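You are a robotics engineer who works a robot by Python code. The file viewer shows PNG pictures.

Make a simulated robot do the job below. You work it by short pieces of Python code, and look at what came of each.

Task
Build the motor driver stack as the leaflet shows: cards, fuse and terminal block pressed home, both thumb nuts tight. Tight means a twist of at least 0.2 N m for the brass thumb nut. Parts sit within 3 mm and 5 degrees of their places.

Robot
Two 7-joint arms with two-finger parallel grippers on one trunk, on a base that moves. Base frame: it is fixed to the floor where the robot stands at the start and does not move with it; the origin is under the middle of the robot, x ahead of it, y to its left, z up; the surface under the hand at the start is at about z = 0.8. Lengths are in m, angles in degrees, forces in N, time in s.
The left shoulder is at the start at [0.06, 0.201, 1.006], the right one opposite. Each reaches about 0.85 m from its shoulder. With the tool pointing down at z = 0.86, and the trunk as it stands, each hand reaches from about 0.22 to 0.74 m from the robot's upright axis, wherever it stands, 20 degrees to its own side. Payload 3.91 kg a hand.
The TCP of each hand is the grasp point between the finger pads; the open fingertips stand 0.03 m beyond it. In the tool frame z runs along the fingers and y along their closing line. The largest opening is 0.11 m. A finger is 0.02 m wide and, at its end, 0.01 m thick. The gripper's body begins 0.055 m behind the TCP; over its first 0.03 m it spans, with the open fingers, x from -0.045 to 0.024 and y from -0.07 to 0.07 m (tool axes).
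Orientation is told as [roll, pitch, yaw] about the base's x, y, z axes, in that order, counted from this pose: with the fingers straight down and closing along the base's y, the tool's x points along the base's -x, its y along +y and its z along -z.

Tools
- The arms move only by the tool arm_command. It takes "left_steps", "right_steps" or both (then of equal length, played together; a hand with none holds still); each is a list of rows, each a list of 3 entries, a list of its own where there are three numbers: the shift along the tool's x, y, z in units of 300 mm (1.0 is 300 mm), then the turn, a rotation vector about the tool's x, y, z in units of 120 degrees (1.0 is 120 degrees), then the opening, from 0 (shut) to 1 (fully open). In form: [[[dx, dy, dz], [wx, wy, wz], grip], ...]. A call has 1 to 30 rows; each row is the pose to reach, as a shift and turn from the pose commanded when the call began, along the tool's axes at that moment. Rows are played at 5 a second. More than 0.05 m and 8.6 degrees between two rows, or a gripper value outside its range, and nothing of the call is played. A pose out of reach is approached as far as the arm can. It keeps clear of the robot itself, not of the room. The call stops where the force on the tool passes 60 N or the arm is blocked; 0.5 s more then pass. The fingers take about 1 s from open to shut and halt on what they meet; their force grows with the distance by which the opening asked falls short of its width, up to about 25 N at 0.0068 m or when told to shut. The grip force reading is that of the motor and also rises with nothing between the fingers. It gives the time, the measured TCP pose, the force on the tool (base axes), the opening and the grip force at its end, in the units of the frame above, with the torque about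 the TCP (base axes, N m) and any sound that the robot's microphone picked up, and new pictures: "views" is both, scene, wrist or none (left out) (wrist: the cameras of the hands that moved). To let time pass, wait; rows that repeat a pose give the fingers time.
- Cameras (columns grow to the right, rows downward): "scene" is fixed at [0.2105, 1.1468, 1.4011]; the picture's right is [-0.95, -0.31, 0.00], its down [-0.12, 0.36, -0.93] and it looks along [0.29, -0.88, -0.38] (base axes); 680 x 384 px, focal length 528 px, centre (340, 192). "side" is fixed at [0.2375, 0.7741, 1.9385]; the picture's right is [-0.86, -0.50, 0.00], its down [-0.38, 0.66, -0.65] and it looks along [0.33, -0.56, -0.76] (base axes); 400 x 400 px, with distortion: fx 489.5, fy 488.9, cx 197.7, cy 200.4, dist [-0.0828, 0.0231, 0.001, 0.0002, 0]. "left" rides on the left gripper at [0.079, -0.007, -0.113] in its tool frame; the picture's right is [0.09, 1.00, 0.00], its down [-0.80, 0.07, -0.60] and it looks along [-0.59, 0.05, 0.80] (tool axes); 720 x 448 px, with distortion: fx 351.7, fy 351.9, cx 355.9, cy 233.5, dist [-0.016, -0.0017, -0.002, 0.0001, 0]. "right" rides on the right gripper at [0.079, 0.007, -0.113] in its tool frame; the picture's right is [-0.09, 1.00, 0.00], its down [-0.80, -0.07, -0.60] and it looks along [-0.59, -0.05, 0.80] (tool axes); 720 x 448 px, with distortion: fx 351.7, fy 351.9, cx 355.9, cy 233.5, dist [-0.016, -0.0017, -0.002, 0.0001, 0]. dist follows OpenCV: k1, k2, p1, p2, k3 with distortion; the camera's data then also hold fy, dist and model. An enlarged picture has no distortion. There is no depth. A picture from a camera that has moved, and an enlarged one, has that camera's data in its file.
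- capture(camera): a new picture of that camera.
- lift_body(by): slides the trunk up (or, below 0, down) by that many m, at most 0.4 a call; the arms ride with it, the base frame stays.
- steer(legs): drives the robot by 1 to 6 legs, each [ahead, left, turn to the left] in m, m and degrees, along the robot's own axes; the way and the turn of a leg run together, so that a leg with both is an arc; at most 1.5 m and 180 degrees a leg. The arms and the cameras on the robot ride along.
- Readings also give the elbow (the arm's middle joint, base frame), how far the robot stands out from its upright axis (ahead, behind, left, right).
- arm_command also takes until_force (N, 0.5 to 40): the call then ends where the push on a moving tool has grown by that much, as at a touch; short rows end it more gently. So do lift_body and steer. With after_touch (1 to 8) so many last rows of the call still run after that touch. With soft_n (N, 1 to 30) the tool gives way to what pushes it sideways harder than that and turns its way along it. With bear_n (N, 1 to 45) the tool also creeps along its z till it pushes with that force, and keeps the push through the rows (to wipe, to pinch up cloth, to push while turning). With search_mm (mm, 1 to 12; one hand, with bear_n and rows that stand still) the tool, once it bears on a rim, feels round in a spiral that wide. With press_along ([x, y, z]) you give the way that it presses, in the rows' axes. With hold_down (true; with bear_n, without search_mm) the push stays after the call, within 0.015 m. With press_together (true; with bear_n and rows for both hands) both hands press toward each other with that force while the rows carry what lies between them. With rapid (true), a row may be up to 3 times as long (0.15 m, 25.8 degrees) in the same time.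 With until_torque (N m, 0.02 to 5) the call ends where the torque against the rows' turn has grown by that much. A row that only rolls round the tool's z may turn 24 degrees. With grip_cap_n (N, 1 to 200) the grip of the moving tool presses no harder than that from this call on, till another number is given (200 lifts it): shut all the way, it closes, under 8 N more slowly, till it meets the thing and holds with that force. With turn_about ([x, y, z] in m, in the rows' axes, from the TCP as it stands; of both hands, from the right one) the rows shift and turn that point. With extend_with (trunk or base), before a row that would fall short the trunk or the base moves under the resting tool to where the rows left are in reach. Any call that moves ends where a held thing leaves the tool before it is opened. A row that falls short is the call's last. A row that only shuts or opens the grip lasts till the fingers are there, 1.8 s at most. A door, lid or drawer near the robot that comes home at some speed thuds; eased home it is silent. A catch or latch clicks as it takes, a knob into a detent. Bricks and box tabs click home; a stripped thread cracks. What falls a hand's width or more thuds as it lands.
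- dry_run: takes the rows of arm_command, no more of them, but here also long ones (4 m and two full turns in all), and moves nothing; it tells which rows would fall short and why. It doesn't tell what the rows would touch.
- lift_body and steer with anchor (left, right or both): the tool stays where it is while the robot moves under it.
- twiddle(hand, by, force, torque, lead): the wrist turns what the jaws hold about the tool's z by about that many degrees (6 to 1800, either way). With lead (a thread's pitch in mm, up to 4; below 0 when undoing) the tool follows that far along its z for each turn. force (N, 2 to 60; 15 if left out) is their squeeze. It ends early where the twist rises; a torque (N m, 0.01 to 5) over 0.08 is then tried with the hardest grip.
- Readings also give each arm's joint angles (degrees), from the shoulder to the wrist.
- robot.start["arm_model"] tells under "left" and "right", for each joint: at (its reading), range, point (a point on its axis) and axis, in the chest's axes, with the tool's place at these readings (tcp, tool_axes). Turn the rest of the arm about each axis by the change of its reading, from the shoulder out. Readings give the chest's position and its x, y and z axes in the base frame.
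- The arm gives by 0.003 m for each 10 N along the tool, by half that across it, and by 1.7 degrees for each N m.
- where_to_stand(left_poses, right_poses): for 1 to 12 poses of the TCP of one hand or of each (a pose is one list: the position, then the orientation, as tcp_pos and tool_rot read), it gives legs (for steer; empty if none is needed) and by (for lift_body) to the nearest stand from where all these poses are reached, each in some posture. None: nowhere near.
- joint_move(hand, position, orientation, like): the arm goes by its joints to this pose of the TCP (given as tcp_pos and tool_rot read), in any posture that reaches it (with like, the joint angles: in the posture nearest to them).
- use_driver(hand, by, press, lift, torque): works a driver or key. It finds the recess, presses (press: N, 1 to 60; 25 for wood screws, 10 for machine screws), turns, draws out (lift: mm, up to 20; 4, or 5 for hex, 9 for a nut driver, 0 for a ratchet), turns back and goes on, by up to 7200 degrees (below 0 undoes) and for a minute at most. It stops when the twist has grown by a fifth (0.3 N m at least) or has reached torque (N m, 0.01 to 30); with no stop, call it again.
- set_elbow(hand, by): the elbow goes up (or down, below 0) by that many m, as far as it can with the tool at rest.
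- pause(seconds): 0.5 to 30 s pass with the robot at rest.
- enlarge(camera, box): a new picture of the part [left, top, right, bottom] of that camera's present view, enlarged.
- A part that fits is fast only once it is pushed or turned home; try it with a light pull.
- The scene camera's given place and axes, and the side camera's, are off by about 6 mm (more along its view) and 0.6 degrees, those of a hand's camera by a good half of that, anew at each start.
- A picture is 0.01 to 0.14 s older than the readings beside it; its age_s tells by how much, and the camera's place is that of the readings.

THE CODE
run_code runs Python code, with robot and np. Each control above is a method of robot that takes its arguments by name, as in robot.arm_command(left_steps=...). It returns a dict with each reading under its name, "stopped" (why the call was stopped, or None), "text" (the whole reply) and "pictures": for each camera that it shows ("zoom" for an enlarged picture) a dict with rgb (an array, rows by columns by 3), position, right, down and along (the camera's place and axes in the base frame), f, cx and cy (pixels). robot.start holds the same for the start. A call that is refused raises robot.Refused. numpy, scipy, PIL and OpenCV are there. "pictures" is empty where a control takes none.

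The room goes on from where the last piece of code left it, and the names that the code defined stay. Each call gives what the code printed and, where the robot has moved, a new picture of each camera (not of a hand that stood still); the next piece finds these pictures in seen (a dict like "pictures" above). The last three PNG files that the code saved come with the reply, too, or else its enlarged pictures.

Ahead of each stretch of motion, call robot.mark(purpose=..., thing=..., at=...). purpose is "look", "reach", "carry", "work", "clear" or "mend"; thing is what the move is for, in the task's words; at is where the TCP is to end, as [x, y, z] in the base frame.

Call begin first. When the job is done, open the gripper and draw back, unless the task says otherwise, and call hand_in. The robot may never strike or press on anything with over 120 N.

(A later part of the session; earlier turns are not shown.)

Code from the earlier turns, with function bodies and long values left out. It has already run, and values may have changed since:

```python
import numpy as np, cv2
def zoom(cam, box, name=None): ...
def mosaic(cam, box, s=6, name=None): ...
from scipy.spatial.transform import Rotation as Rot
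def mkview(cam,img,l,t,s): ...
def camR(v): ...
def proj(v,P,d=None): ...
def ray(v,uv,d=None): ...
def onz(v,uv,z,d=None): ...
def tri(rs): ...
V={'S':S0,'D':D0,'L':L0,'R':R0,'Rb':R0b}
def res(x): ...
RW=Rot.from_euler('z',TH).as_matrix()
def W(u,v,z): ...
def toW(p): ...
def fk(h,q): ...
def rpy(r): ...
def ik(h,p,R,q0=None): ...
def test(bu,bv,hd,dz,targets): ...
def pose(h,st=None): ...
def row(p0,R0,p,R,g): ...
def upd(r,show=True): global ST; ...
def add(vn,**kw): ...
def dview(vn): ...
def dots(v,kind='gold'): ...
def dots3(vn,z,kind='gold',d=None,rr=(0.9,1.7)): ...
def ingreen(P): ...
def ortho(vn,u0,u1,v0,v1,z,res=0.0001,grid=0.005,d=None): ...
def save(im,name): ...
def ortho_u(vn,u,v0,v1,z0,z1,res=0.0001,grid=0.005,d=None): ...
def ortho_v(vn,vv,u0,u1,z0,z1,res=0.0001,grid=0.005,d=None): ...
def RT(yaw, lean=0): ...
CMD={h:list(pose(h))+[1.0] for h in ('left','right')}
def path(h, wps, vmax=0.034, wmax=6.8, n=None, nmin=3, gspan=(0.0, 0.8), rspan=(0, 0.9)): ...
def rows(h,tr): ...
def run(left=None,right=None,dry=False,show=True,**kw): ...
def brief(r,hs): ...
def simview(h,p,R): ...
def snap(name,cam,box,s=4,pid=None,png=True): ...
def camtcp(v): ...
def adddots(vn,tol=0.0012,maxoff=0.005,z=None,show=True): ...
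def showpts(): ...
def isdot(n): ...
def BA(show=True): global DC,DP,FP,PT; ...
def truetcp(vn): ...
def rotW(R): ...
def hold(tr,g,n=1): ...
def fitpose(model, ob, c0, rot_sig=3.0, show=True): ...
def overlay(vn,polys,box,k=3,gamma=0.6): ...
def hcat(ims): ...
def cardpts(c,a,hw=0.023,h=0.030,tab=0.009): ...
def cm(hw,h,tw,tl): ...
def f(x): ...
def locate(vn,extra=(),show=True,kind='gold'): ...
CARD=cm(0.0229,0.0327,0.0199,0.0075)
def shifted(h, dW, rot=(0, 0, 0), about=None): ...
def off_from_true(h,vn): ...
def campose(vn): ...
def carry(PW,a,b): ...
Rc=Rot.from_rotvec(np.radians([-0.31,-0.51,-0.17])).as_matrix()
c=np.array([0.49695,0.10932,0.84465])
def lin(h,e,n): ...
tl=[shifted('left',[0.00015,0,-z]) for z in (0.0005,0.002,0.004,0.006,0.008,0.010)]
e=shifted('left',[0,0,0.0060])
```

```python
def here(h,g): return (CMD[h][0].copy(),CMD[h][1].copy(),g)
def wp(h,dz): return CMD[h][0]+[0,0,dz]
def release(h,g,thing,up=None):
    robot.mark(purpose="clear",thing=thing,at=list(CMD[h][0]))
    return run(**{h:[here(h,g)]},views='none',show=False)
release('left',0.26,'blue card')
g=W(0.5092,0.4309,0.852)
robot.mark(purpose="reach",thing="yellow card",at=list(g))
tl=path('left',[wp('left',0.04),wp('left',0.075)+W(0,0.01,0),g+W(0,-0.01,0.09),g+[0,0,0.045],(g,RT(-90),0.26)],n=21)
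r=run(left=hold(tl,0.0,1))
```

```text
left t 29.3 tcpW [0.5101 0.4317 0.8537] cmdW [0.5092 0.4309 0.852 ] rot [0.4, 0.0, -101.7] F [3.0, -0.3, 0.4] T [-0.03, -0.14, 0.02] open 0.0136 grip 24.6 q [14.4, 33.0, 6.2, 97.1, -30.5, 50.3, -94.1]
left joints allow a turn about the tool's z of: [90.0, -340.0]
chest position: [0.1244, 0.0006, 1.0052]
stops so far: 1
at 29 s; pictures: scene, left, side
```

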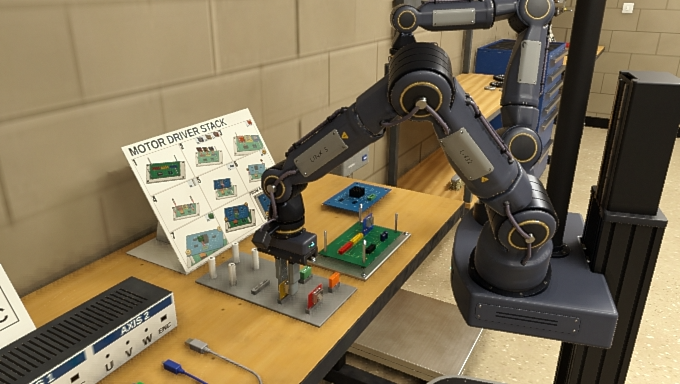

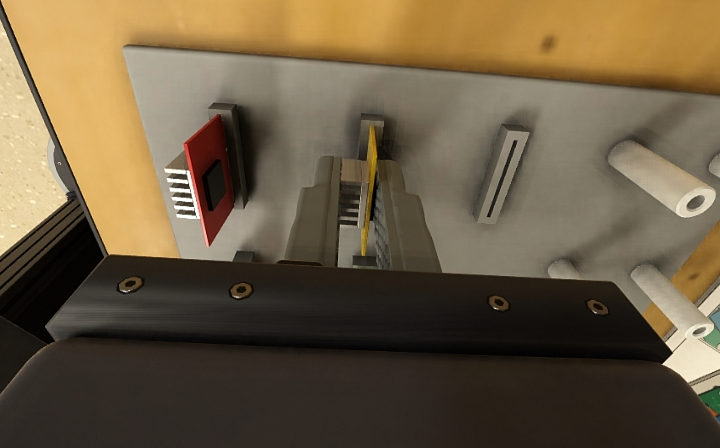

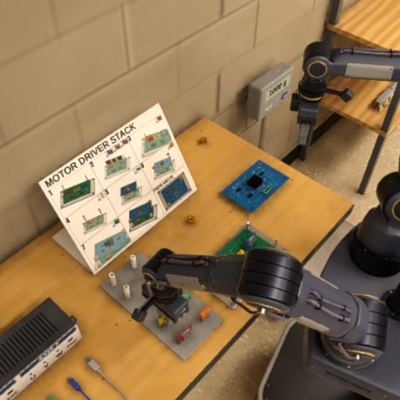

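```python
g=W(0.4950,0.1662,0.8775)
robot.mark(purpose="carry",thing="yellow card",at=list(g-[0,0,0.011]))
tl=path('left',[wp('left',0.033)+W(0.0004,0,0),wp('left',0.095)+W(0,-0.01,0),g+W(0,0.015,0.07),g+[0,0,0.035],(g,RT(-90),0.0)],n=20)
r=run(left=tl,views='none')
def look(i,rbox=(520,110,620,185),sbox=(325,205,390,262)):
    snap(f'L{i}w','left',[215,0,475,200],s=3,pid=f'L{i}',png=False); locate(f'L{i}w')
    snap(f'L{i}','left',[315,85,425,260],s=6,pid=f'L{i}')
    snap(f'R{i}w','right',[470,60,640,220],s=4,pid=f'R{i}',png=False); locate(f'R{i}w')
    snap(f'R{i}','right',list(rbox),s=6,pid=f'R{i}',png=False)
    snap(f'S{i}','scene',list(sbox),s=6,pid='S',png=False); V[f'S{i}']['cx']+=0.4; V[f'S{i}']['cy']+=1.3
    print('true tcp',toW(truetcp(f'L{i}')[0]),rotW(truetcp(f'L{i}')[1]))
look(8)
P=carry([c+Rc@np.array(CARD[k]) for k in ('tn','tf','bn','bf','an0','af')],'L4','L8'); print(P*1000)
def full(vn,polys=(),k=2): return overlay(vn,polys,(0,0,V[vn]['rgb'].shape[1],V[vn]['rgb'].shape[0]),k=k)
save(hcat([full('R8',[P]),full('S8',[P])]),'o1.png')
for vn in ('L8','R8','S8'): print(vn,proj(V[vn],P@RW.T,dview(vn)).round(1).tolist())
```

```text
left t 33.6 tcpW [0.4935 0.1662 0.8781] cmdW [0.495  0.1662 0.8775] rot [0.2, 0.0, -101.7] F [-1.2, 0.2, -0.3] T [-0.02, 0.01, -0.01] open 0.0136 grip 25.4 q [-17.3, 36.4, 13.0, 108.7, -33.6, 50.7, -51.2]
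left joints allow a turn about the tool's z of: [140.0, -300.0]
chest position: [0.1211, 0.0003, 1.0056]
stops so far: 1
L8w 25 pts rms 0.12 dp [0.95 0.93 0.4 ] [0.03 0.03 0.05]
R8w 31 pts rms 0.11 dp [-0.73 -0.27  0.66] [ 0.   -0.09  0.01]
true tcp [0.494  0.1646 0.8788] [  0.1909   0.0799 -90.1372]
[[498.3053 188.57   872.7156]
 [498.1178 142.7709 872.929 ]
 [498.7008 188.416  840.0183]
 [498.5132 142.6169 840.2318]
 [498.7792 185.3807 832.5329]
 [498.6162 145.5815 832.7184]]
L8 [[362.3, 405.5], [291.6, 1001.9], [342.1, 223.3], [284.9, 758.9], [334.3, 229.8], [286.7, 683.4]]
R8 [[548.4, 448.6], [360.7, 350.8], [448.1, 368.6], [270.0, 275.0], [415.7, 345.7], [262.7, 265.2]]
S8 [[163.7, 114.4], [219.1, 70.8], [162.0, 190.1], [216.8, 144.8], [165.2, 204.2], [212.8, 164.4]]
at 34 s; pictures: scene, left, side, L8.png, o1.png
```

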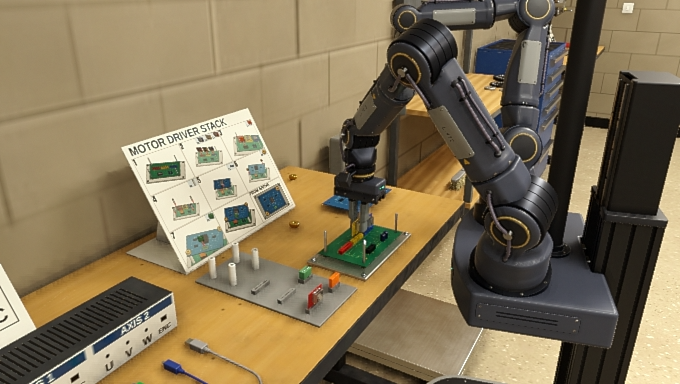

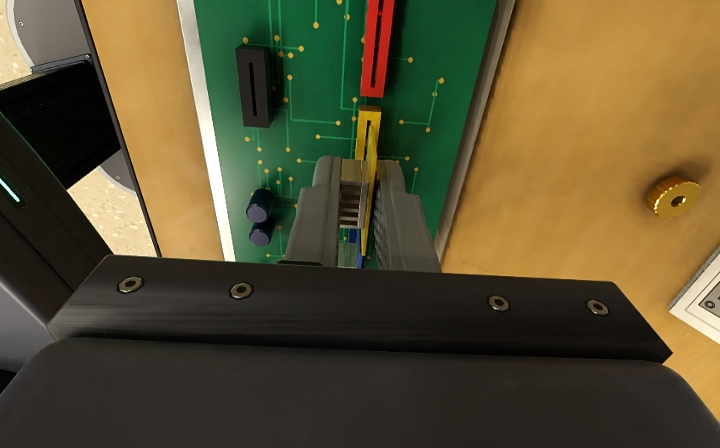

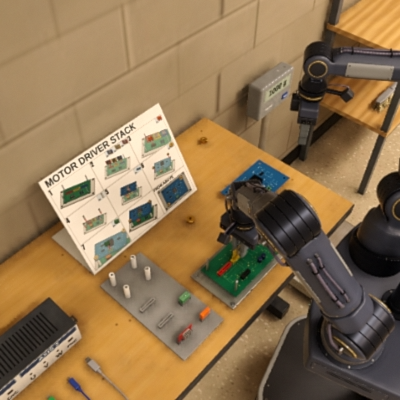

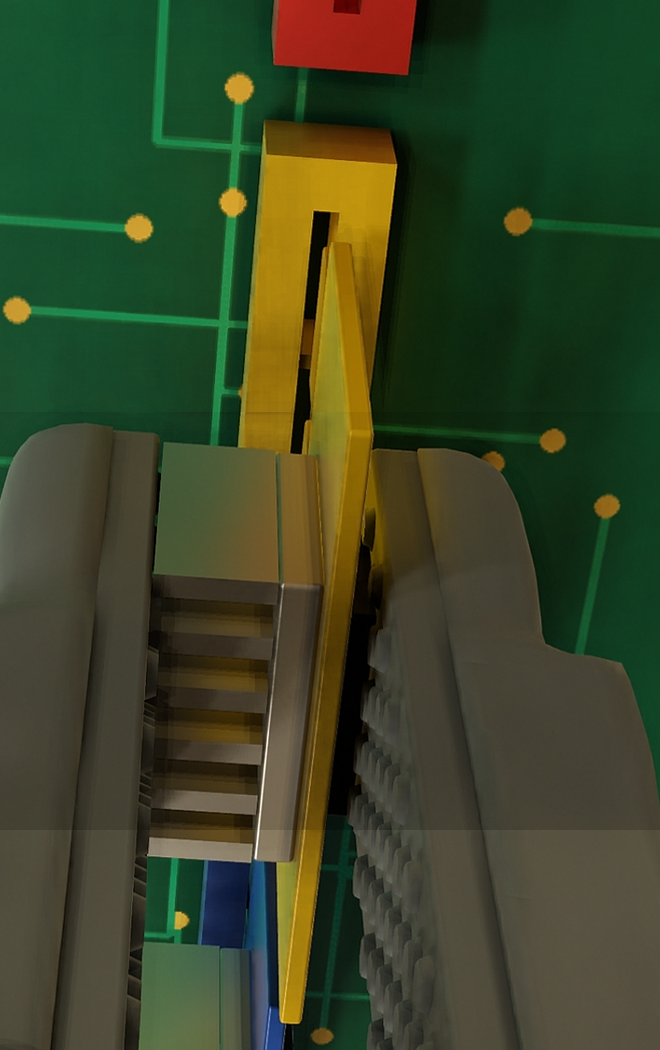

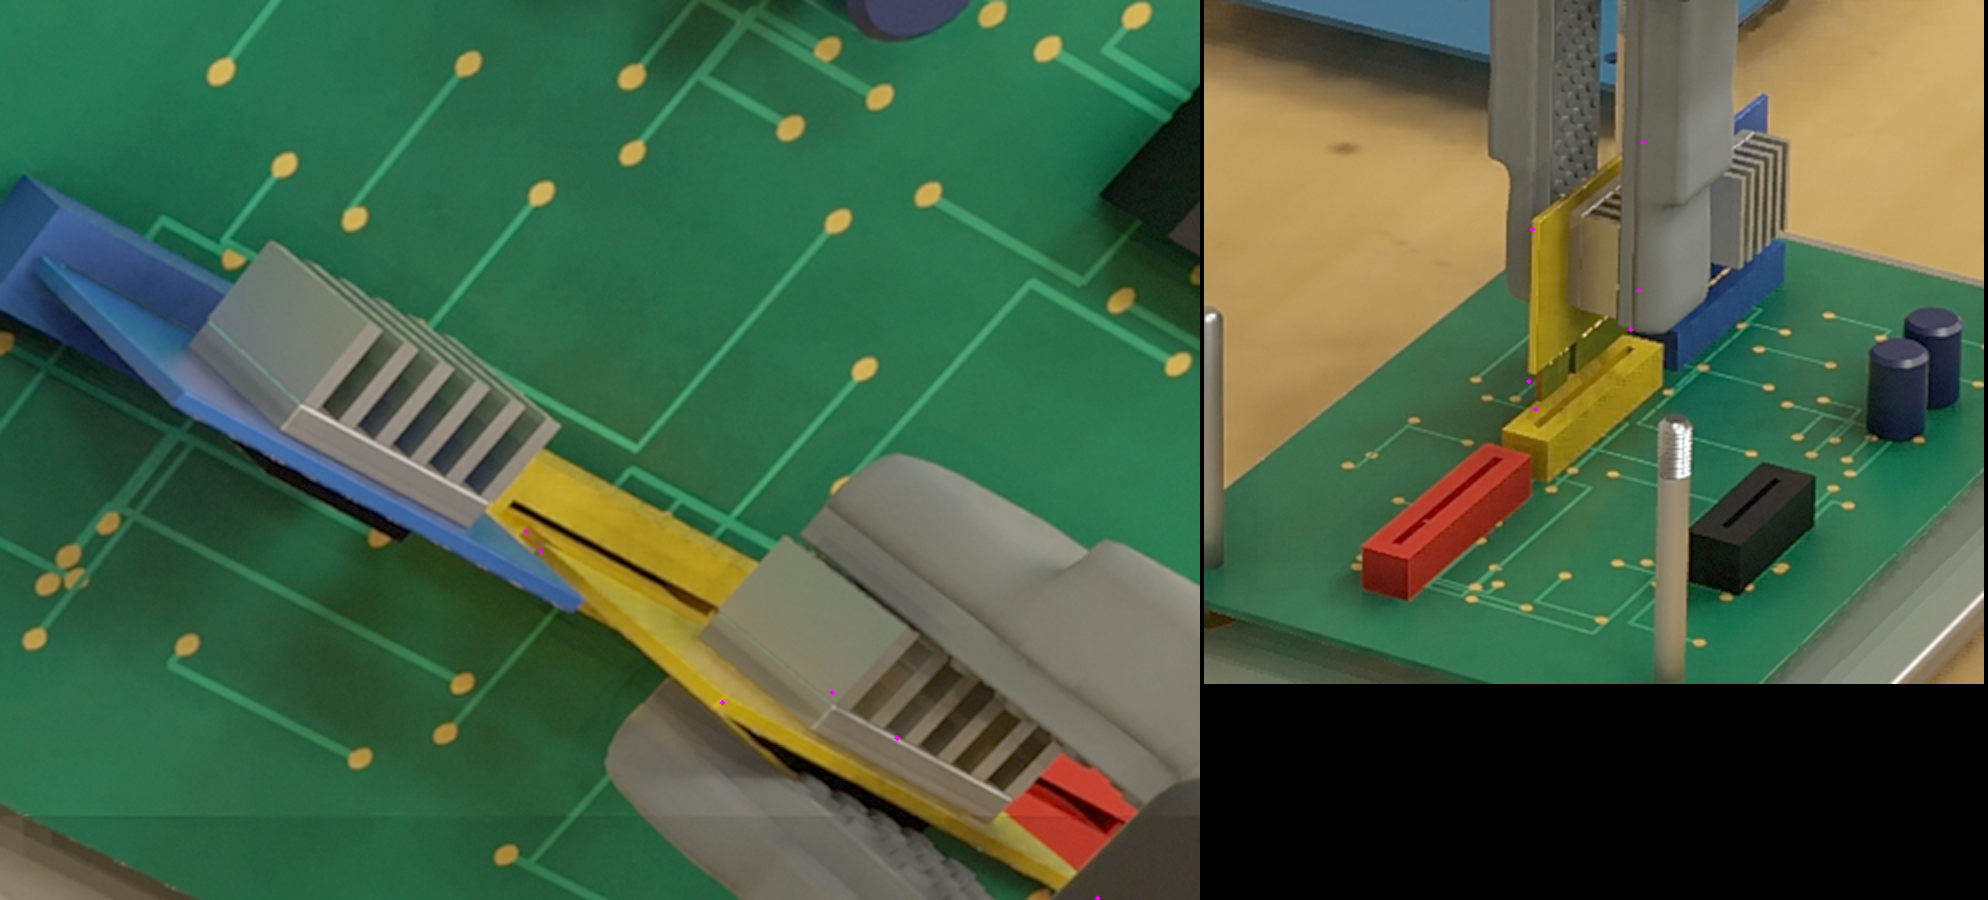

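```python
c8,a8=fitpose(CARD,[('L8','tn',(359,431),1),('L8','tf',(290,1023),1),('L8','bn',(340,242),1),('L8','an',(323,248),1.5),('R8','tf',(357,352),2.5),('S8','tn',(165,109),1.5),('S8','bn',(164,186),1.5),('S8','an0',(166.5,200),1.5)],[0.498,0.165,0.84])
R8c=Rot.from_rotvec(np.radians(a8)).as_matrix()
P=np.array([c8+R8c@np.array(CARD[k]) for k in ('tn','tf','bn','bf','an0','af')]); print(P*1000)
save(hcat([overlay('R8',[P],(230,230,400,380),k=5),overlay('S8',[P],(140,80,250,230),k=5)]),'o1.png')
for uv in [(314,211),(339,212)]: print(toW(onz(V['L8'],uv,0.8287,dview('L8'))))
```

```text
pose [498.58 164.54 841.29  -0.07  -0.8   -0.09] sd [0.07 0.11 0.18 0.13 0.14 0.12] res [-0.   0.1  0.2  0.1  0.3  0.5 -0.4 -0.8  0.9 -0.4  0.3  1.  -0.4  0.2  0.1  0.3]
[[498.1524 187.4815 873.9565]
 [498.0827 141.6816 874.0118]
 [498.6103 187.4413 841.2597]
 [498.5407 141.6414 841.315 ]
 [498.7108 184.4321 833.7641]
 [498.6502 144.6322 833.8122]]
[0.4974 0.1854 0.8287]
[0.4993 0.1855 0.8287]
at 34 s; pictures: o1.png
```

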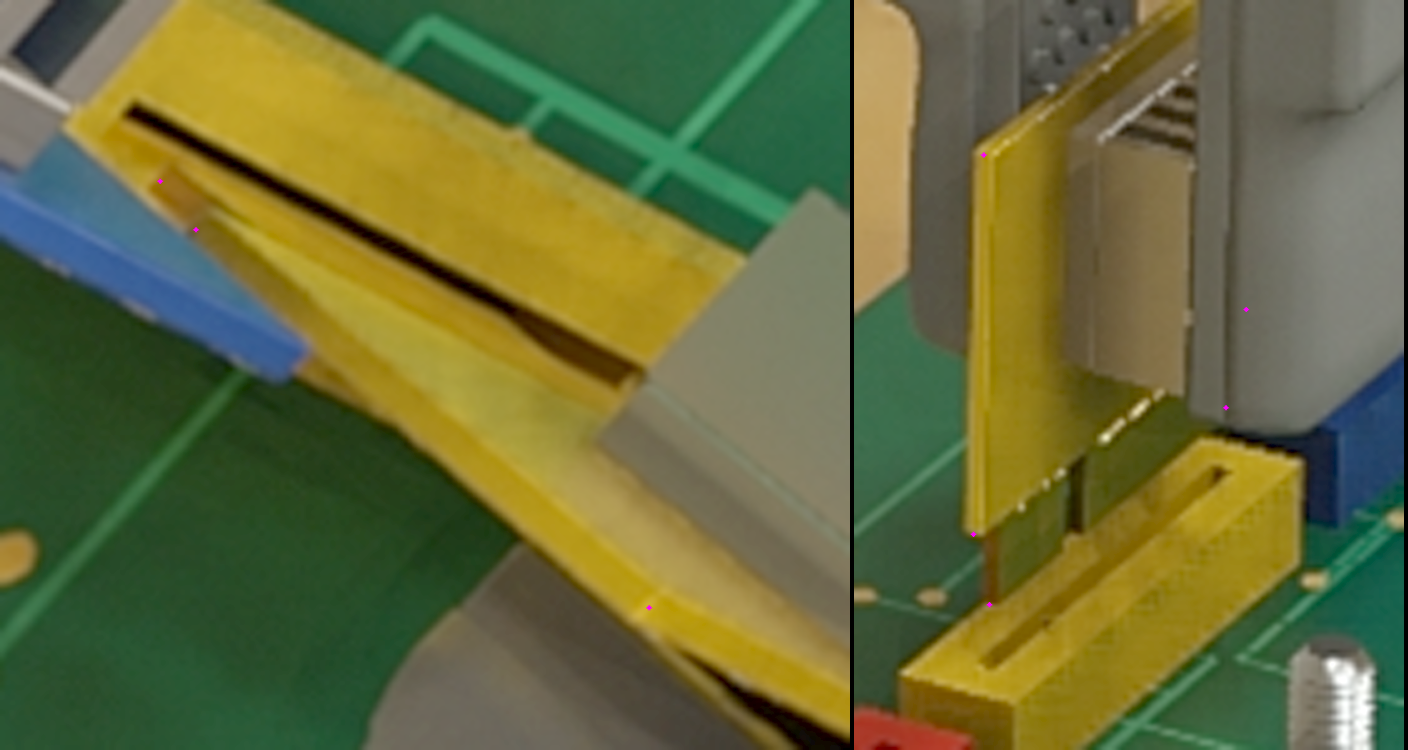

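```python
def insert(h,vn,tip,target,rot,depth,extra=0.0035,uf=15,step=0.002):
    tip=np.array(tip); d=np.array(target)-tip; ab=tip+off_from_true(h,vn); gap=-d[2]
    zs=[gap*0.3,gap*0.55,max(gap-0.0012,gap*0.7)]+list(np.arange(gap+0.0003,gap+depth+extra-0.0005,step))+[gap+depth+extra]
    return [shifted(h,[d[0],d[1],-z],rot,ab) for z in zs]
robot.mark(purpose="work",thing="yellow card",at=list(W(0.495,0.166,0.866)))
tl=insert('left','L8',[0.49868,0.16453,0.8338],[0.4983,0.16525,0.8287],(0.07,0.7,0.09),0.007)
r=run(left=tl,until_force=15,views='none')
snap('L9w','left',[215,0,475,200],s=3,pid='L9',png=False); locate('L9w')
snap('S9','scene',[325,205,390,262],s=6,pid='S',png=False)
save(full('S9',k=2),'o1.png')
print(carry(P[4:],'L8','L9w')*1000)
```

```text
left t 35.6 tcpW [0.4932 0.1663 0.8673] cmdW [0.4952 0.1669 0.862 ] rot [-0.4, 0.2, -101.8] F [0.0, 0.6, 10.1] T [-0.02, -0.01, -0.03] open 0.0136 grip 24.9 q [-17.0, 38.1, 12.4, 108.8, -34.3, 49.5, -50.9]
left joints allow a turn about the tool's z of: [140.0, -300.0]
chest position: [0.1207, 0.0002, 1.0058]
heard: snap
stops so far: 1
L9w 26 pts rms 0.13 dp [-0.17 -0.33  0.82] [ 0.11 -0.    0.04]
[[498.3781 185.231  821.7394]
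 [498.3032 145.4311 821.7081]]
at 36 s; pictures: scene, left, side, o1.png
```

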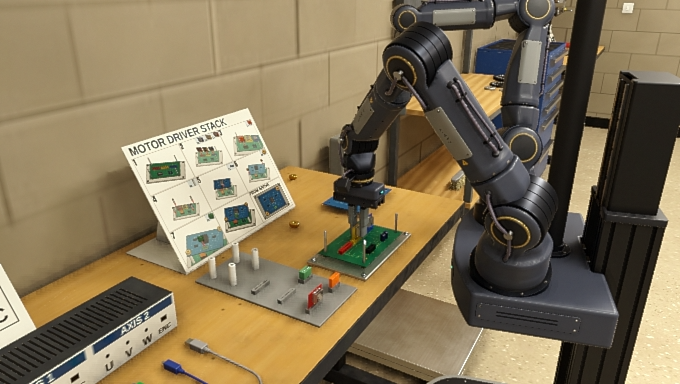

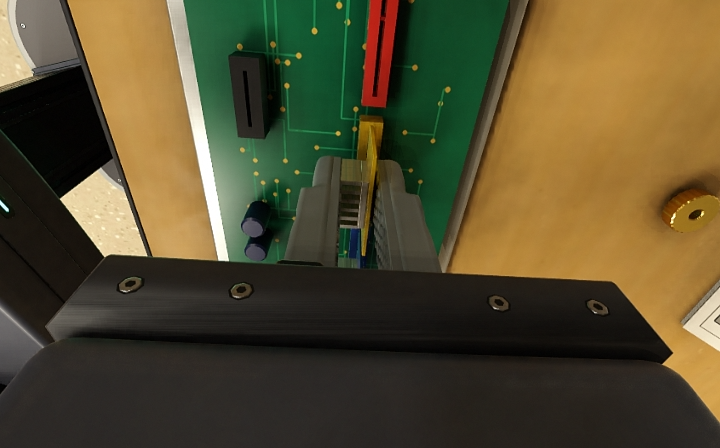

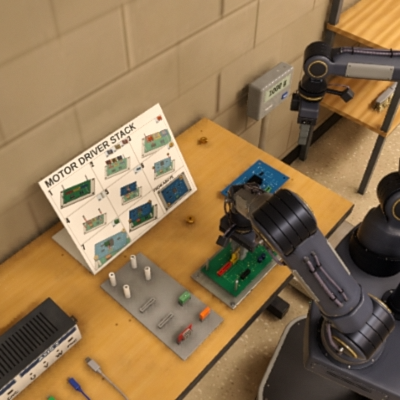

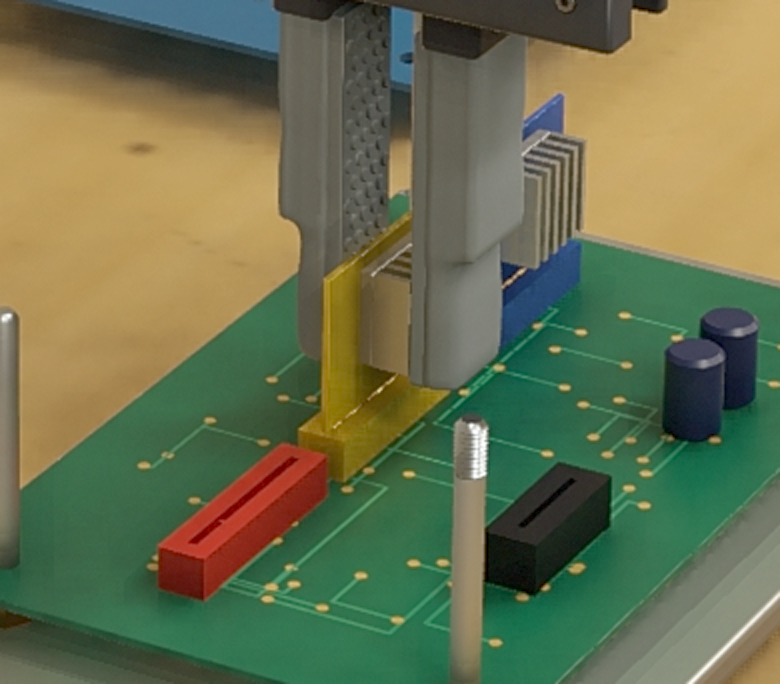

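```python
def release(h,g,thing,up=0.0):
    robot.mark(purpose="clear",thing=thing,at=list(CMD[h][0]+[0,0,up]))
    p,R,g0=CMD[h]
    tr=([(p+[0,0,up],R,g0)] if up else [])+[(p+[0,0,up],R,g)]
    return run(**{h:tr},views='none',show=False)
r=release('left',0.26,'yellow card',0.0035); print(r['left_opening'])
g=W(0.4443,0.4305,0.852)
robot.mark(purpose="reach",thing="red card",at=list(g))
tl=path('left',[wp('left',0.04),wp('left',0.075)+W(0,0.01,0),g+W(0.005,-0.01,0.09),g+[0,0,0.045],(g,RT(-90),0.26)],n=19)
r=run(left=hold(tl,0.0,1),views='none')
if 0.012<r['left_opening']<0.015:
    g=W(0.4947,0.2216,0.8775)
    robot.mark(purpose="carry",thing="red card",at=list(g-[0,0,0.011]))
    tl=path('left',[wp('left',0.033)+W(0.0004,0,0),wp('left',0.095)+W(0.003,-0.008,0),g+W(0,0.015,0.07),g+[0,0,0.035],(g,RT(-90),0.0)],n=18)
    r=run(left=tl,views='none')
    look(10,rbox=(550,125,650,205),sbox=(315,210,380,267))
    save(hcat([full('R10'),full('S10')]),'o1.png')
```

```text
0.0286
left t 41.6 tcpW [0.4434 0.4317 0.8536] cmdW [0.4443 0.4305 0.852 ] rot [0.3, -0.2, -101.8] F [2.3, 0.1, 0.4] T [-0.01, -0.08, 0.03] open 0.014 grip 24.8 q [17.3, 24.8, 4.2, 109.6, -30.4, 44.8, -96.6]
left joints allow a turn about the tool's z of: [90.0, -350.0]
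chest position: [0.1244, -0.0001, 1.0057]
stops so far: 1
left t 45.6 tcpW [0.4938 0.2204 0.8796] cmdW [0.4947 0.2216 0.8775] rot [0.1, -0.2, -101.8] F [0.3, 0.4, 0.2] T [0.02, 0.0, 0.0] open 0.014 grip 24.9 q [-9.8, 32.8, 12.2, 110.0, -33.4, 50.3, -59.7]
left joints allow a turn about the tool's z of: [130.0, -310.0]
chest position: [0.1243, -0.0005, 1.0057]
stops so far: 1
L10w 13 pts rms 0.15 dp [0.74 0.55 1.57] [-0.06  0.05 -0.03]
R10w 31 pts rms 0.11 dp [-0.62 -0.35  0.63] [-0.01 -0.11  0.  ]
true tcp [0.4939 0.2196 0.8795] [  0.1238  -0.2126 -90.1725]
at 46 s; pictures: scene, left, side, L10.png, o1.png
```

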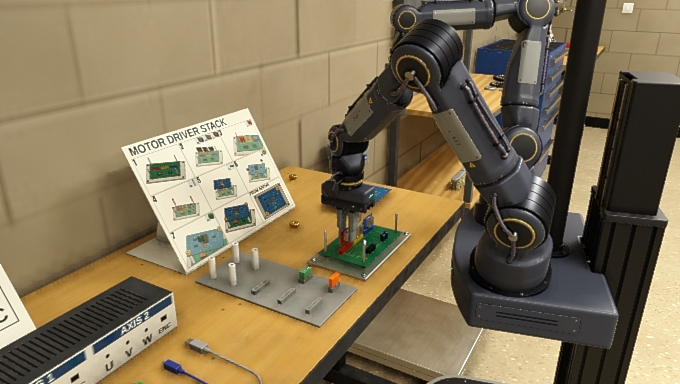

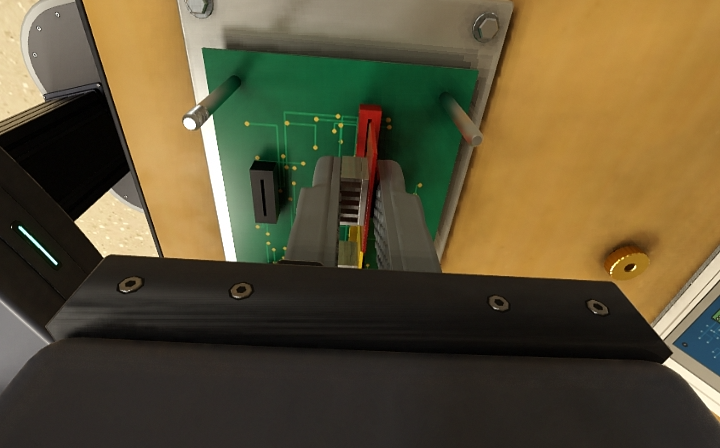

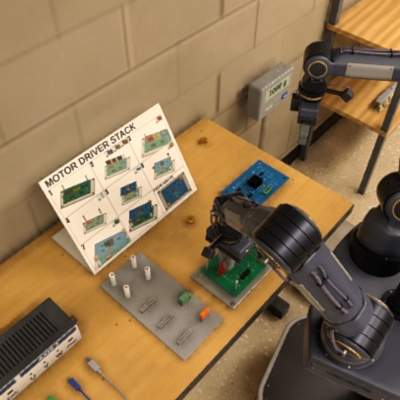

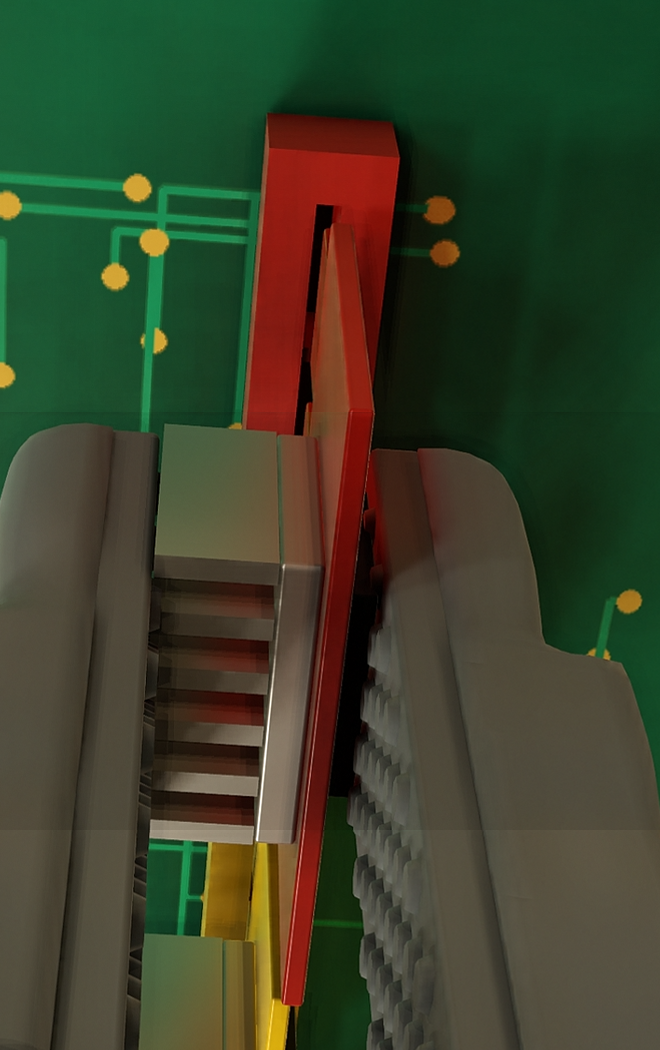

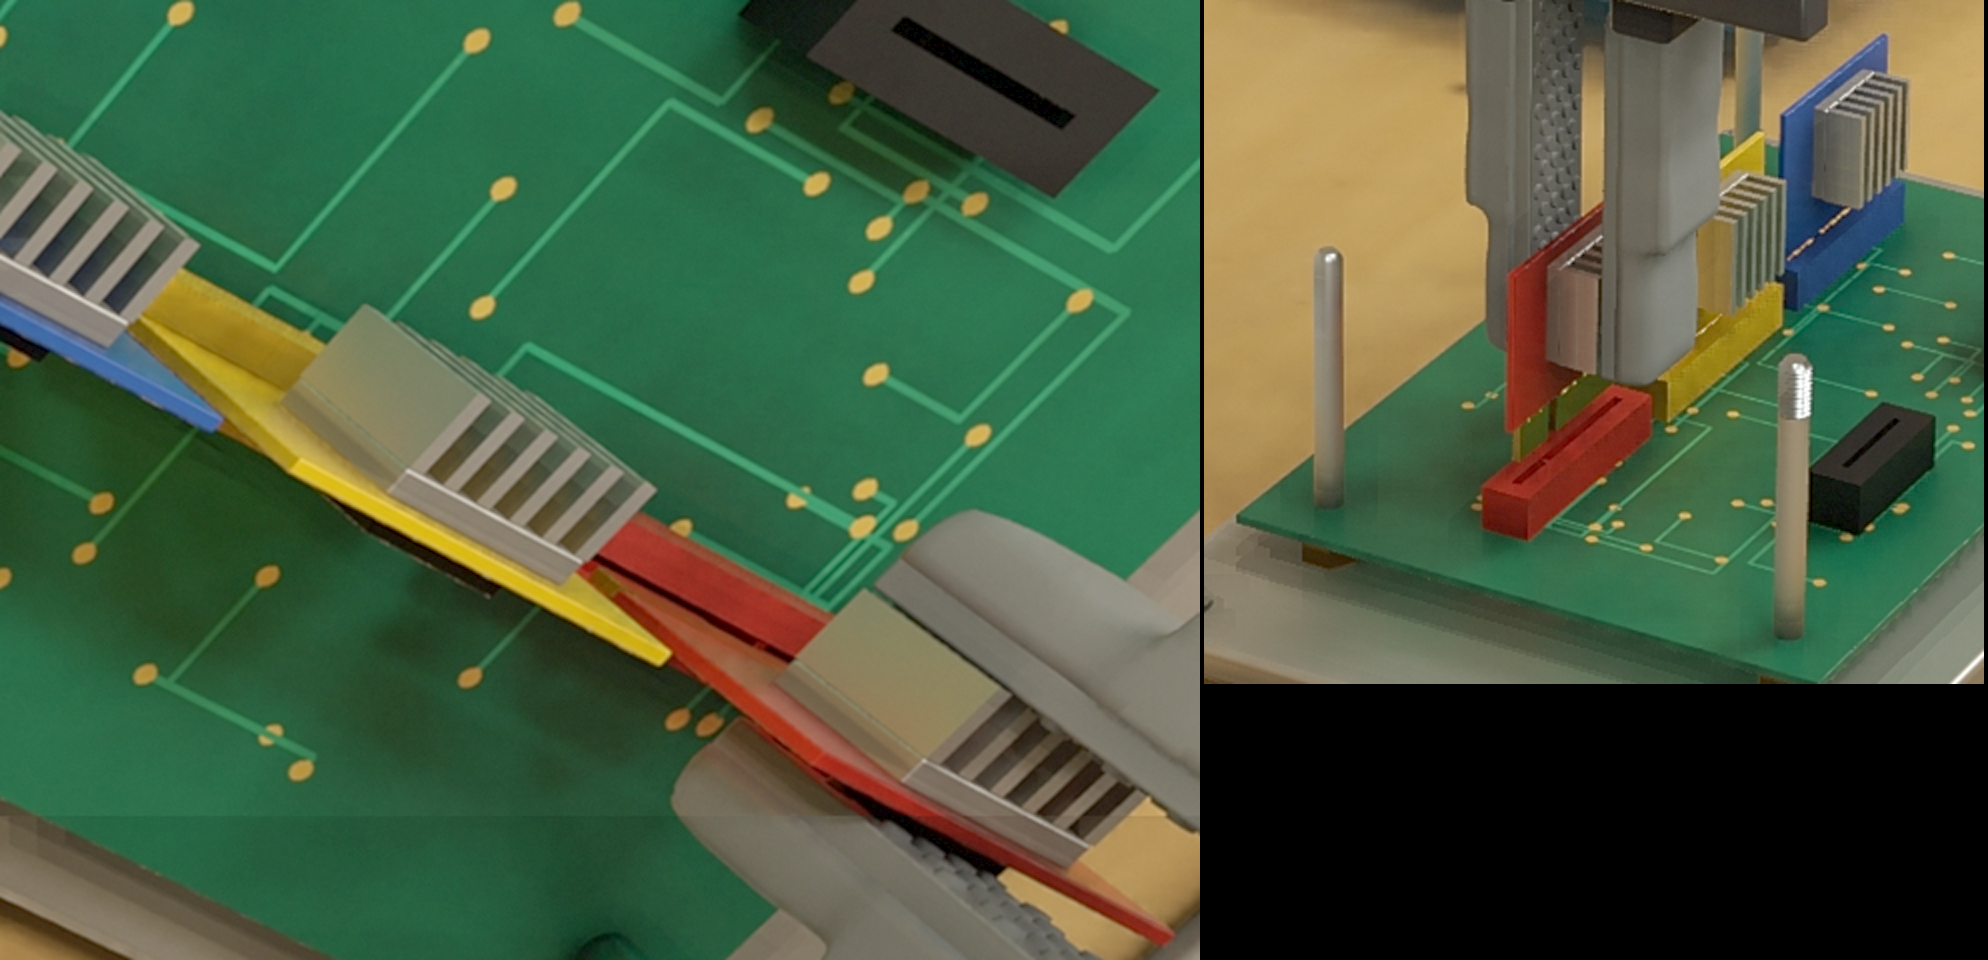

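```python
c10,a10=fitpose(CARD,[('L10','tn',(361,410),1),('L10','tf',(292,1005),1),('L10','bn',(341.5,224),1),('L10','an',(323.5,230),1.5),('R10','tf',(409,380),2),('R10','tn',(584.5,469),2),('S10','tn',(154,136),1.5),('S10','bn',(152.5,214),1.5),('S10','an0',(156,229.5),1.5)],[0.498,0.22,0.84])
Rr=Rot.from_rotvec(np.radians(a10)).as_matrix()
P=np.array([c10+Rr@np.array(CARD[k]) for k in ('tn','tf','bn','bf','an0','af')]); print(P*1000)
for uv in [(317,205),(342,206)]: print(toW(onz(V['L10'],uv,0.8287,dview('L10'))))
snap('L10b','left',[170,40,500,235],s=5,pid='L10')
save(np.vstack([hcat([ortho(k,0.436,0.457,0.175,0.217,z,res=0.00008) for k in ['L10b','R8w','L8w']]) for z in (0.830,0.832)]),'o1.png')
```

```text
pose [498.54 220.42 841.23  -0.26  -0.68  -0.09] sd [0.07 0.09 0.15 0.13 0.13 0.11] res [-0.1  0.1  0.   0.1  0.1  0.3 -0.  -0.5  0.1 -0.2  0.1  0.7 -0.3  0.8 -0.   0.8  0.1  0. ]
[[498.1893 243.4701 873.8225]
 [498.1127 197.6706 874.0312]
 [498.5767 243.3204 841.1251]
 [498.5001 197.5209 841.3339]
 [498.6606 240.2861 833.6394]
 [498.5939 200.4865 833.8208]]
[0.4975 0.2404 0.8287]
[0.4995 0.2405 0.8287]
at 46 s; pictures: L10b.png, o1.png
```

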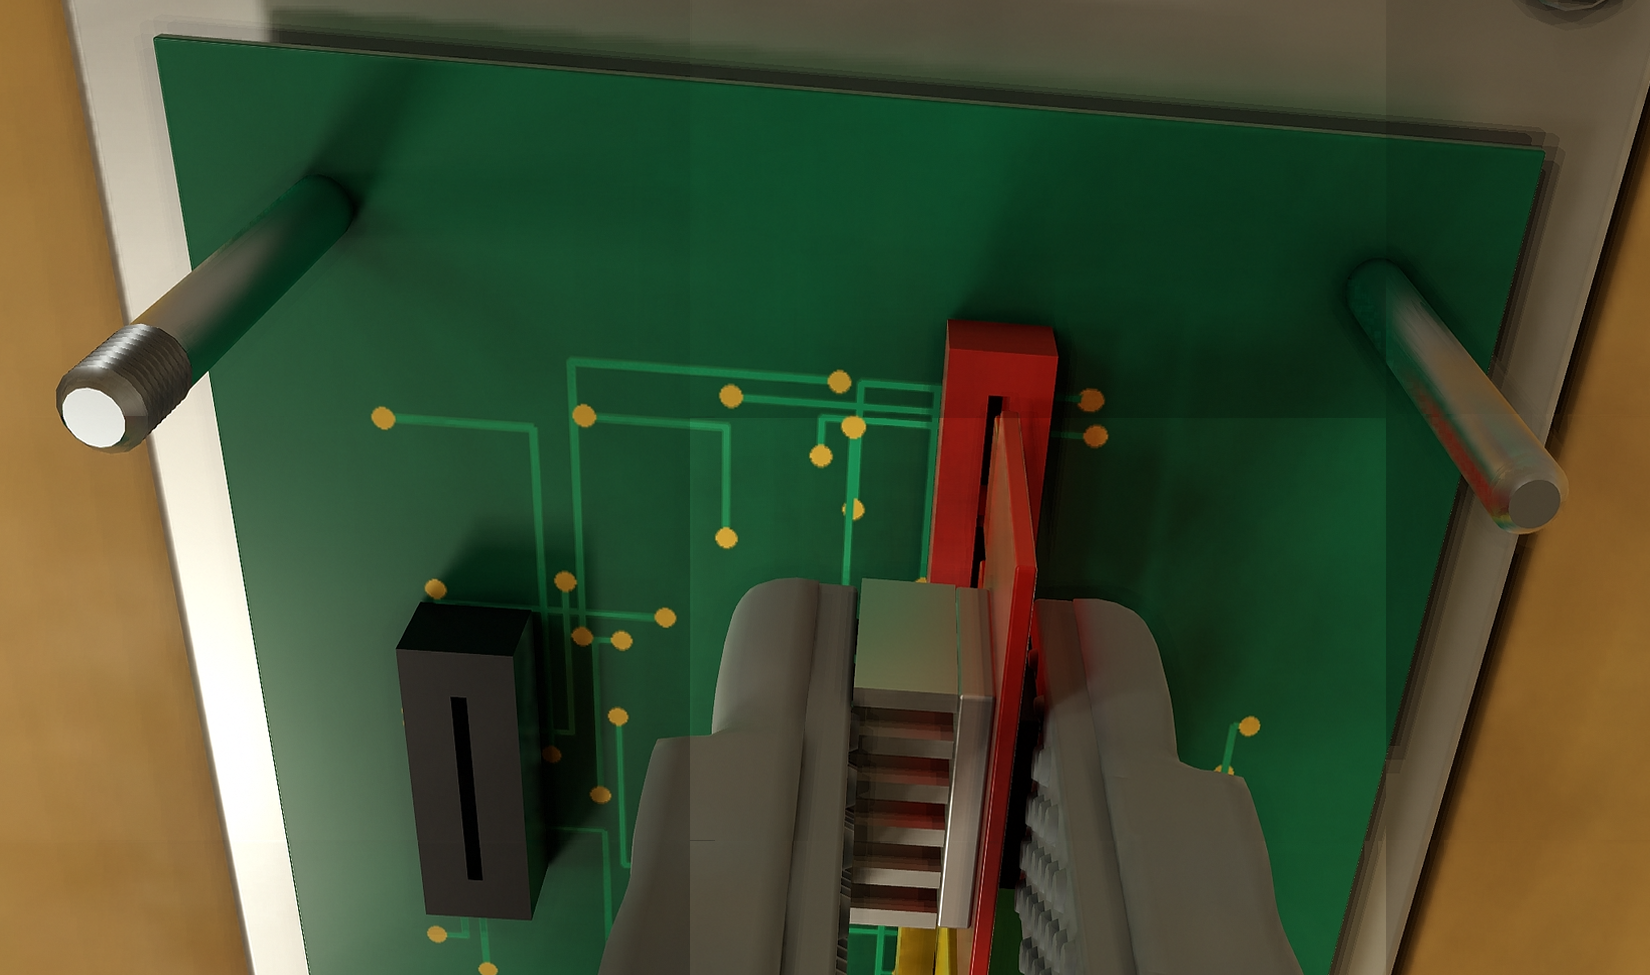

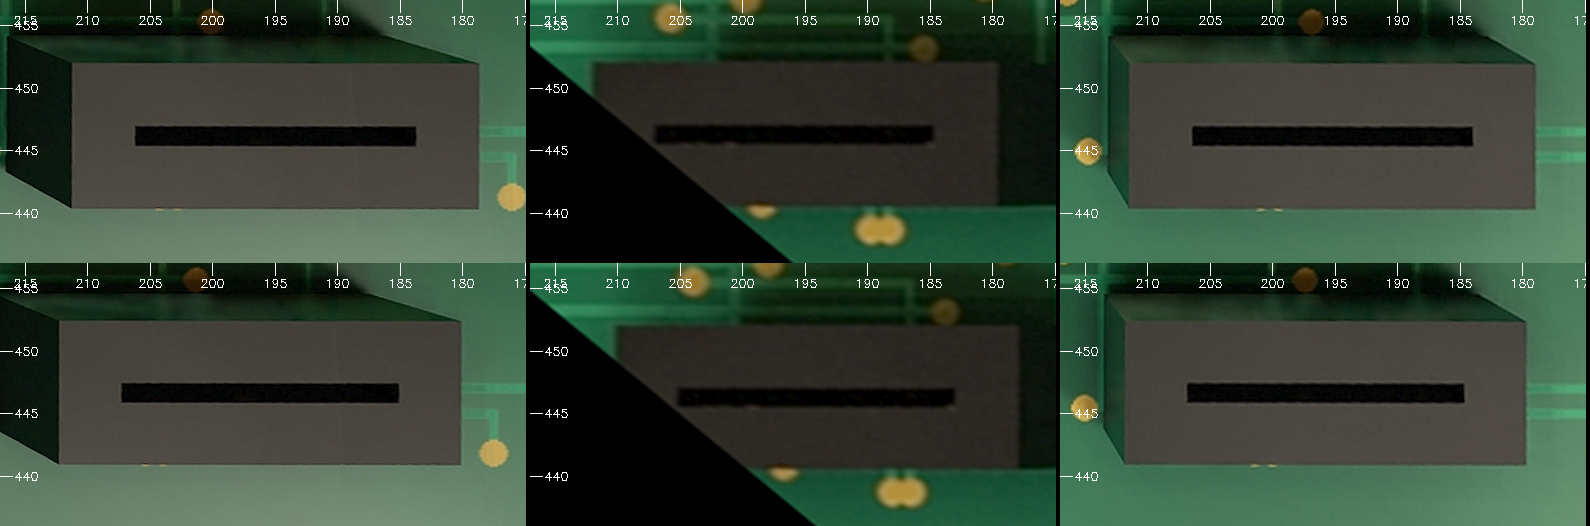

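```python
robot.mark(purpose="work",thing="red card",at=list(W(0.495,0.221,0.866)))
tl=insert('left','L10',[0.49863,0.22039,0.83373],[0.49845,0.22025,0.8287],(0.2,0.6,0.09),0.007)
r=run(left=tl,until_force=15,views='none')
snap('L11w','left',[215,60,475,260],s=3,pid='L11',png=False); locate('L11w')
print(carry(P[4:],'L10','L11w')*1000)
snap('S11','scene',[290,255,350,305],s=6,pid='S',png=False); V['S11']['cx']+=0.4; V['S11']['cy']+=1.3
save(np.vstack([hcat([ortho(k,0.438,0.462,0.335,0.377,0.8365,res=0.00008) for k in ['L1','R1','L2']]),hcat([ortho(k,0.507,0.531,0.335,0.377,0.832,res=0.00008) for k in ['L1','R1','R2']])]),'o1.png')
save(hcat([ortho_v('S11',0.3685,0.435,0.465,0.80,0.845),ortho_u('S11',0.4455,0.335,0.377,0.80,0.845),ortho_v('S11',0.3675,0.505,0.535,0.80,0.845),ortho_u('S11',0.514,0.335,0.377,0.80,0.845)]),'o2.png')
```

```text
left t 47.6 tcpW [0.4949 0.2207 0.8676] cmdW [0.495  0.2213 0.862 ] rot [-0.3, 0.0, -101.9] F [-2.3, -1.6, 10.0] T [-0.08, 0.09, -0.01] open 0.014 grip 24.8 q [-10.0, 34.5, 11.4, 110.1, -34.6, 48.8, -58.8]
left joints allow a turn about the tool's z of: [130.0, -310.0]
chest position: [0.1209, 0.0009, 1.0063]
heard: snap
stops so far: 1
L11w 16 pts rms 0.15 dp [-0.33  0.23  0.95] [0.01 0.01 0.04]
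[[498.6379 240.2213 821.617 ]
 [498.5603 200.4214 821.6111]]
at 48 s; pictures: scene, left, side, o1.png, o2.png
```

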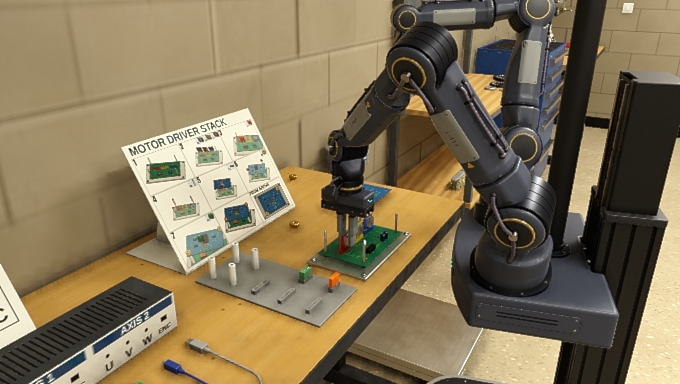

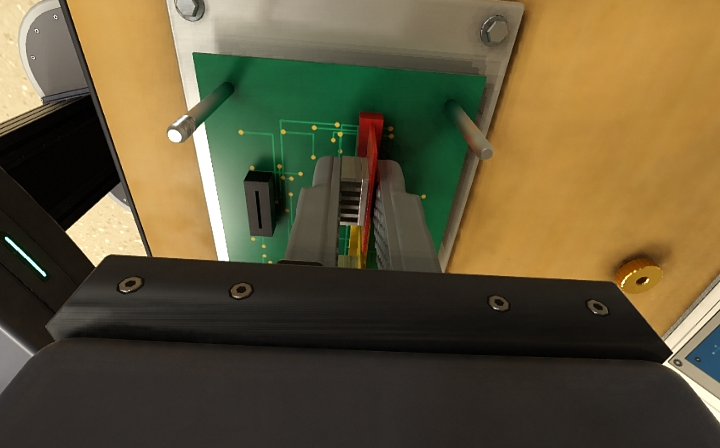

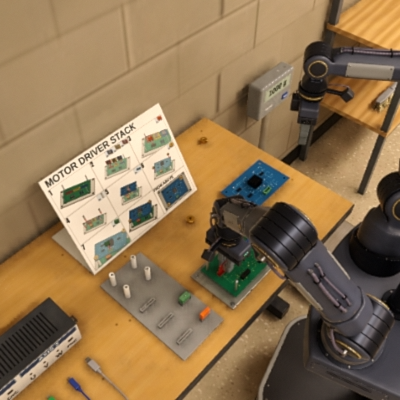

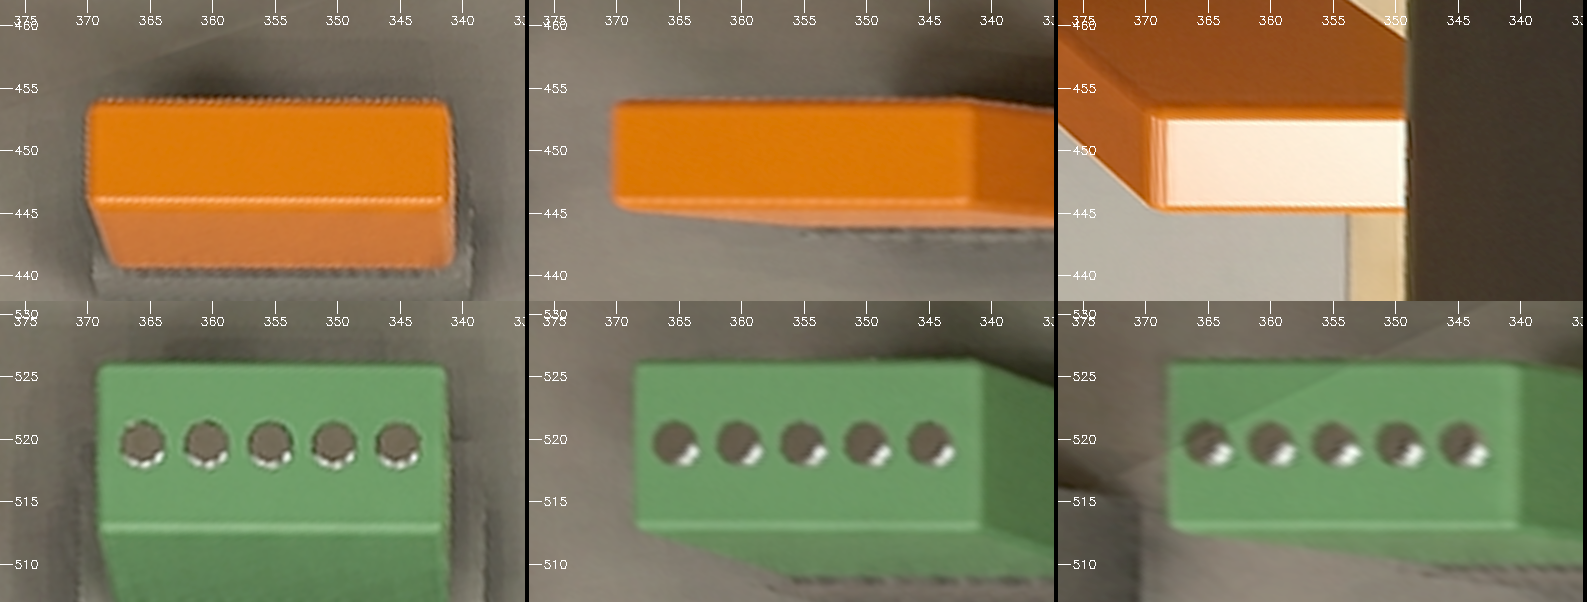

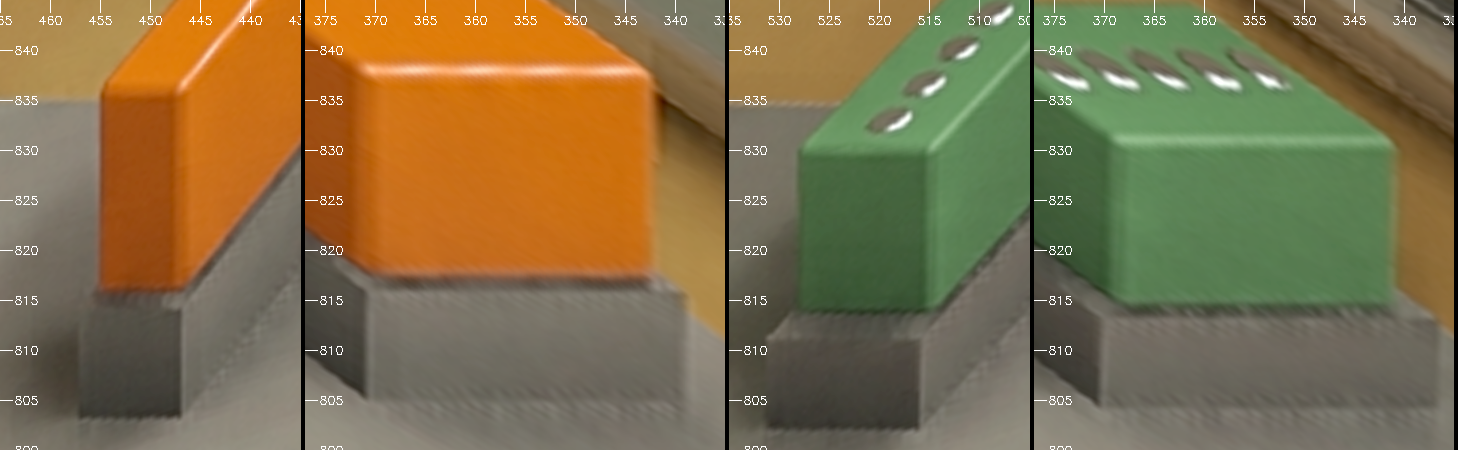

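```python
r=release('left',0.24,'red card',0.0035); print(r['left_opening'])
g=W(0.4503,0.3562,0.8487)
robot.mark(purpose="reach",thing="fuse",at=list(g))
tl=path('left',[wp('left',0.04),wp('left',0.07)+W(0,0.012,0),g+W(0.012,-0.02,0.085),g+[0,0,0.04],(g,RT(-90),0.22)],n=16)
r=run(left=hold(tl,0.0,1),views='none')
if 0.006<r['left_opening']<0.011:
    g=W(0.4472,0.1970,0.8800)
    robot.mark(purpose="carry",thing="fuse",at=list(g-[0,0,0.016]))
    tl=path('left',[wp('left',0.033),wp('left',0.095)+W(0.003,-0.008,0),g+W(0,0.012,0.065),g+[0,0,0.03],(g,RT(-90),0.0)],n=16)
    r=run(left=tl,views='none')
    snap('L12w','left',[300,20,560,260],s=3,pid='L12',png=False); locate('L12w')
    snap('L12','left',[305,95,415,260],s=6,pid='L12')
    snap('R12w','right',[470,60,640,220],s=4,pid='R12',png=False); locate('R12w')
    snap('R12','right',[590,105,680,175],s=6,pid='R12',png=False)
    snap('S12','scene',[345,215,400,267],s=6,pid='S',png=False); V['S12']['cx']+=0.4; V['S12']['cy']+=1.3
    save(hcat([full('R12'),full('S12',k=3)]),'o1.png')
```

```text
0.0266
left t 53.0 tcpW [0.4493 0.356  0.8505] cmdW [0.4503 0.3562 0.8487] rot [0.2, -0.2, -101.7] F [0.4, 0.4, 0.4] T [-0.02, -0.02, -0.01] open 0.0077 grip 24.7 q [8.7, 25.8, 6.4, 115.8, -34.5, 42.7, -81.0]
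left joints allow a turn about the tool's z of: [110.0, -340.0]
chest position: [0.1227, 0.0001, 1.0067]
stops so far: 1
left t 56.5 tcpW [0.4462 0.1971 0.8817] cmdW [0.4472 0.197  0.88  ] rot [0.1, 0.0, -101.6] F [-0.1, 1.7, -0.3] T [-0.04, -0.02, -0.02] open 0.0077 grip 25.0 q [-12.5, 28.4, 14.3, 119.2, -34.5, 47.7, -52.0]
left joints allow a turn about the tool's z of: [150.0, -310.0]
chest position: [0.1227, -0.0002, 1.0067]
stops so far: 1
L12w 21 pts rms 0.12 dp [-0.13 -0.46  0.67] [ 0.09 -0.04 -0.02]
R12w 34 pts rms 0.11 dp [-0.65 -0.27  0.6 ] [ 0.   -0.11  0.02]
at 57 s; pictures: scene, left, side, L12.png
```

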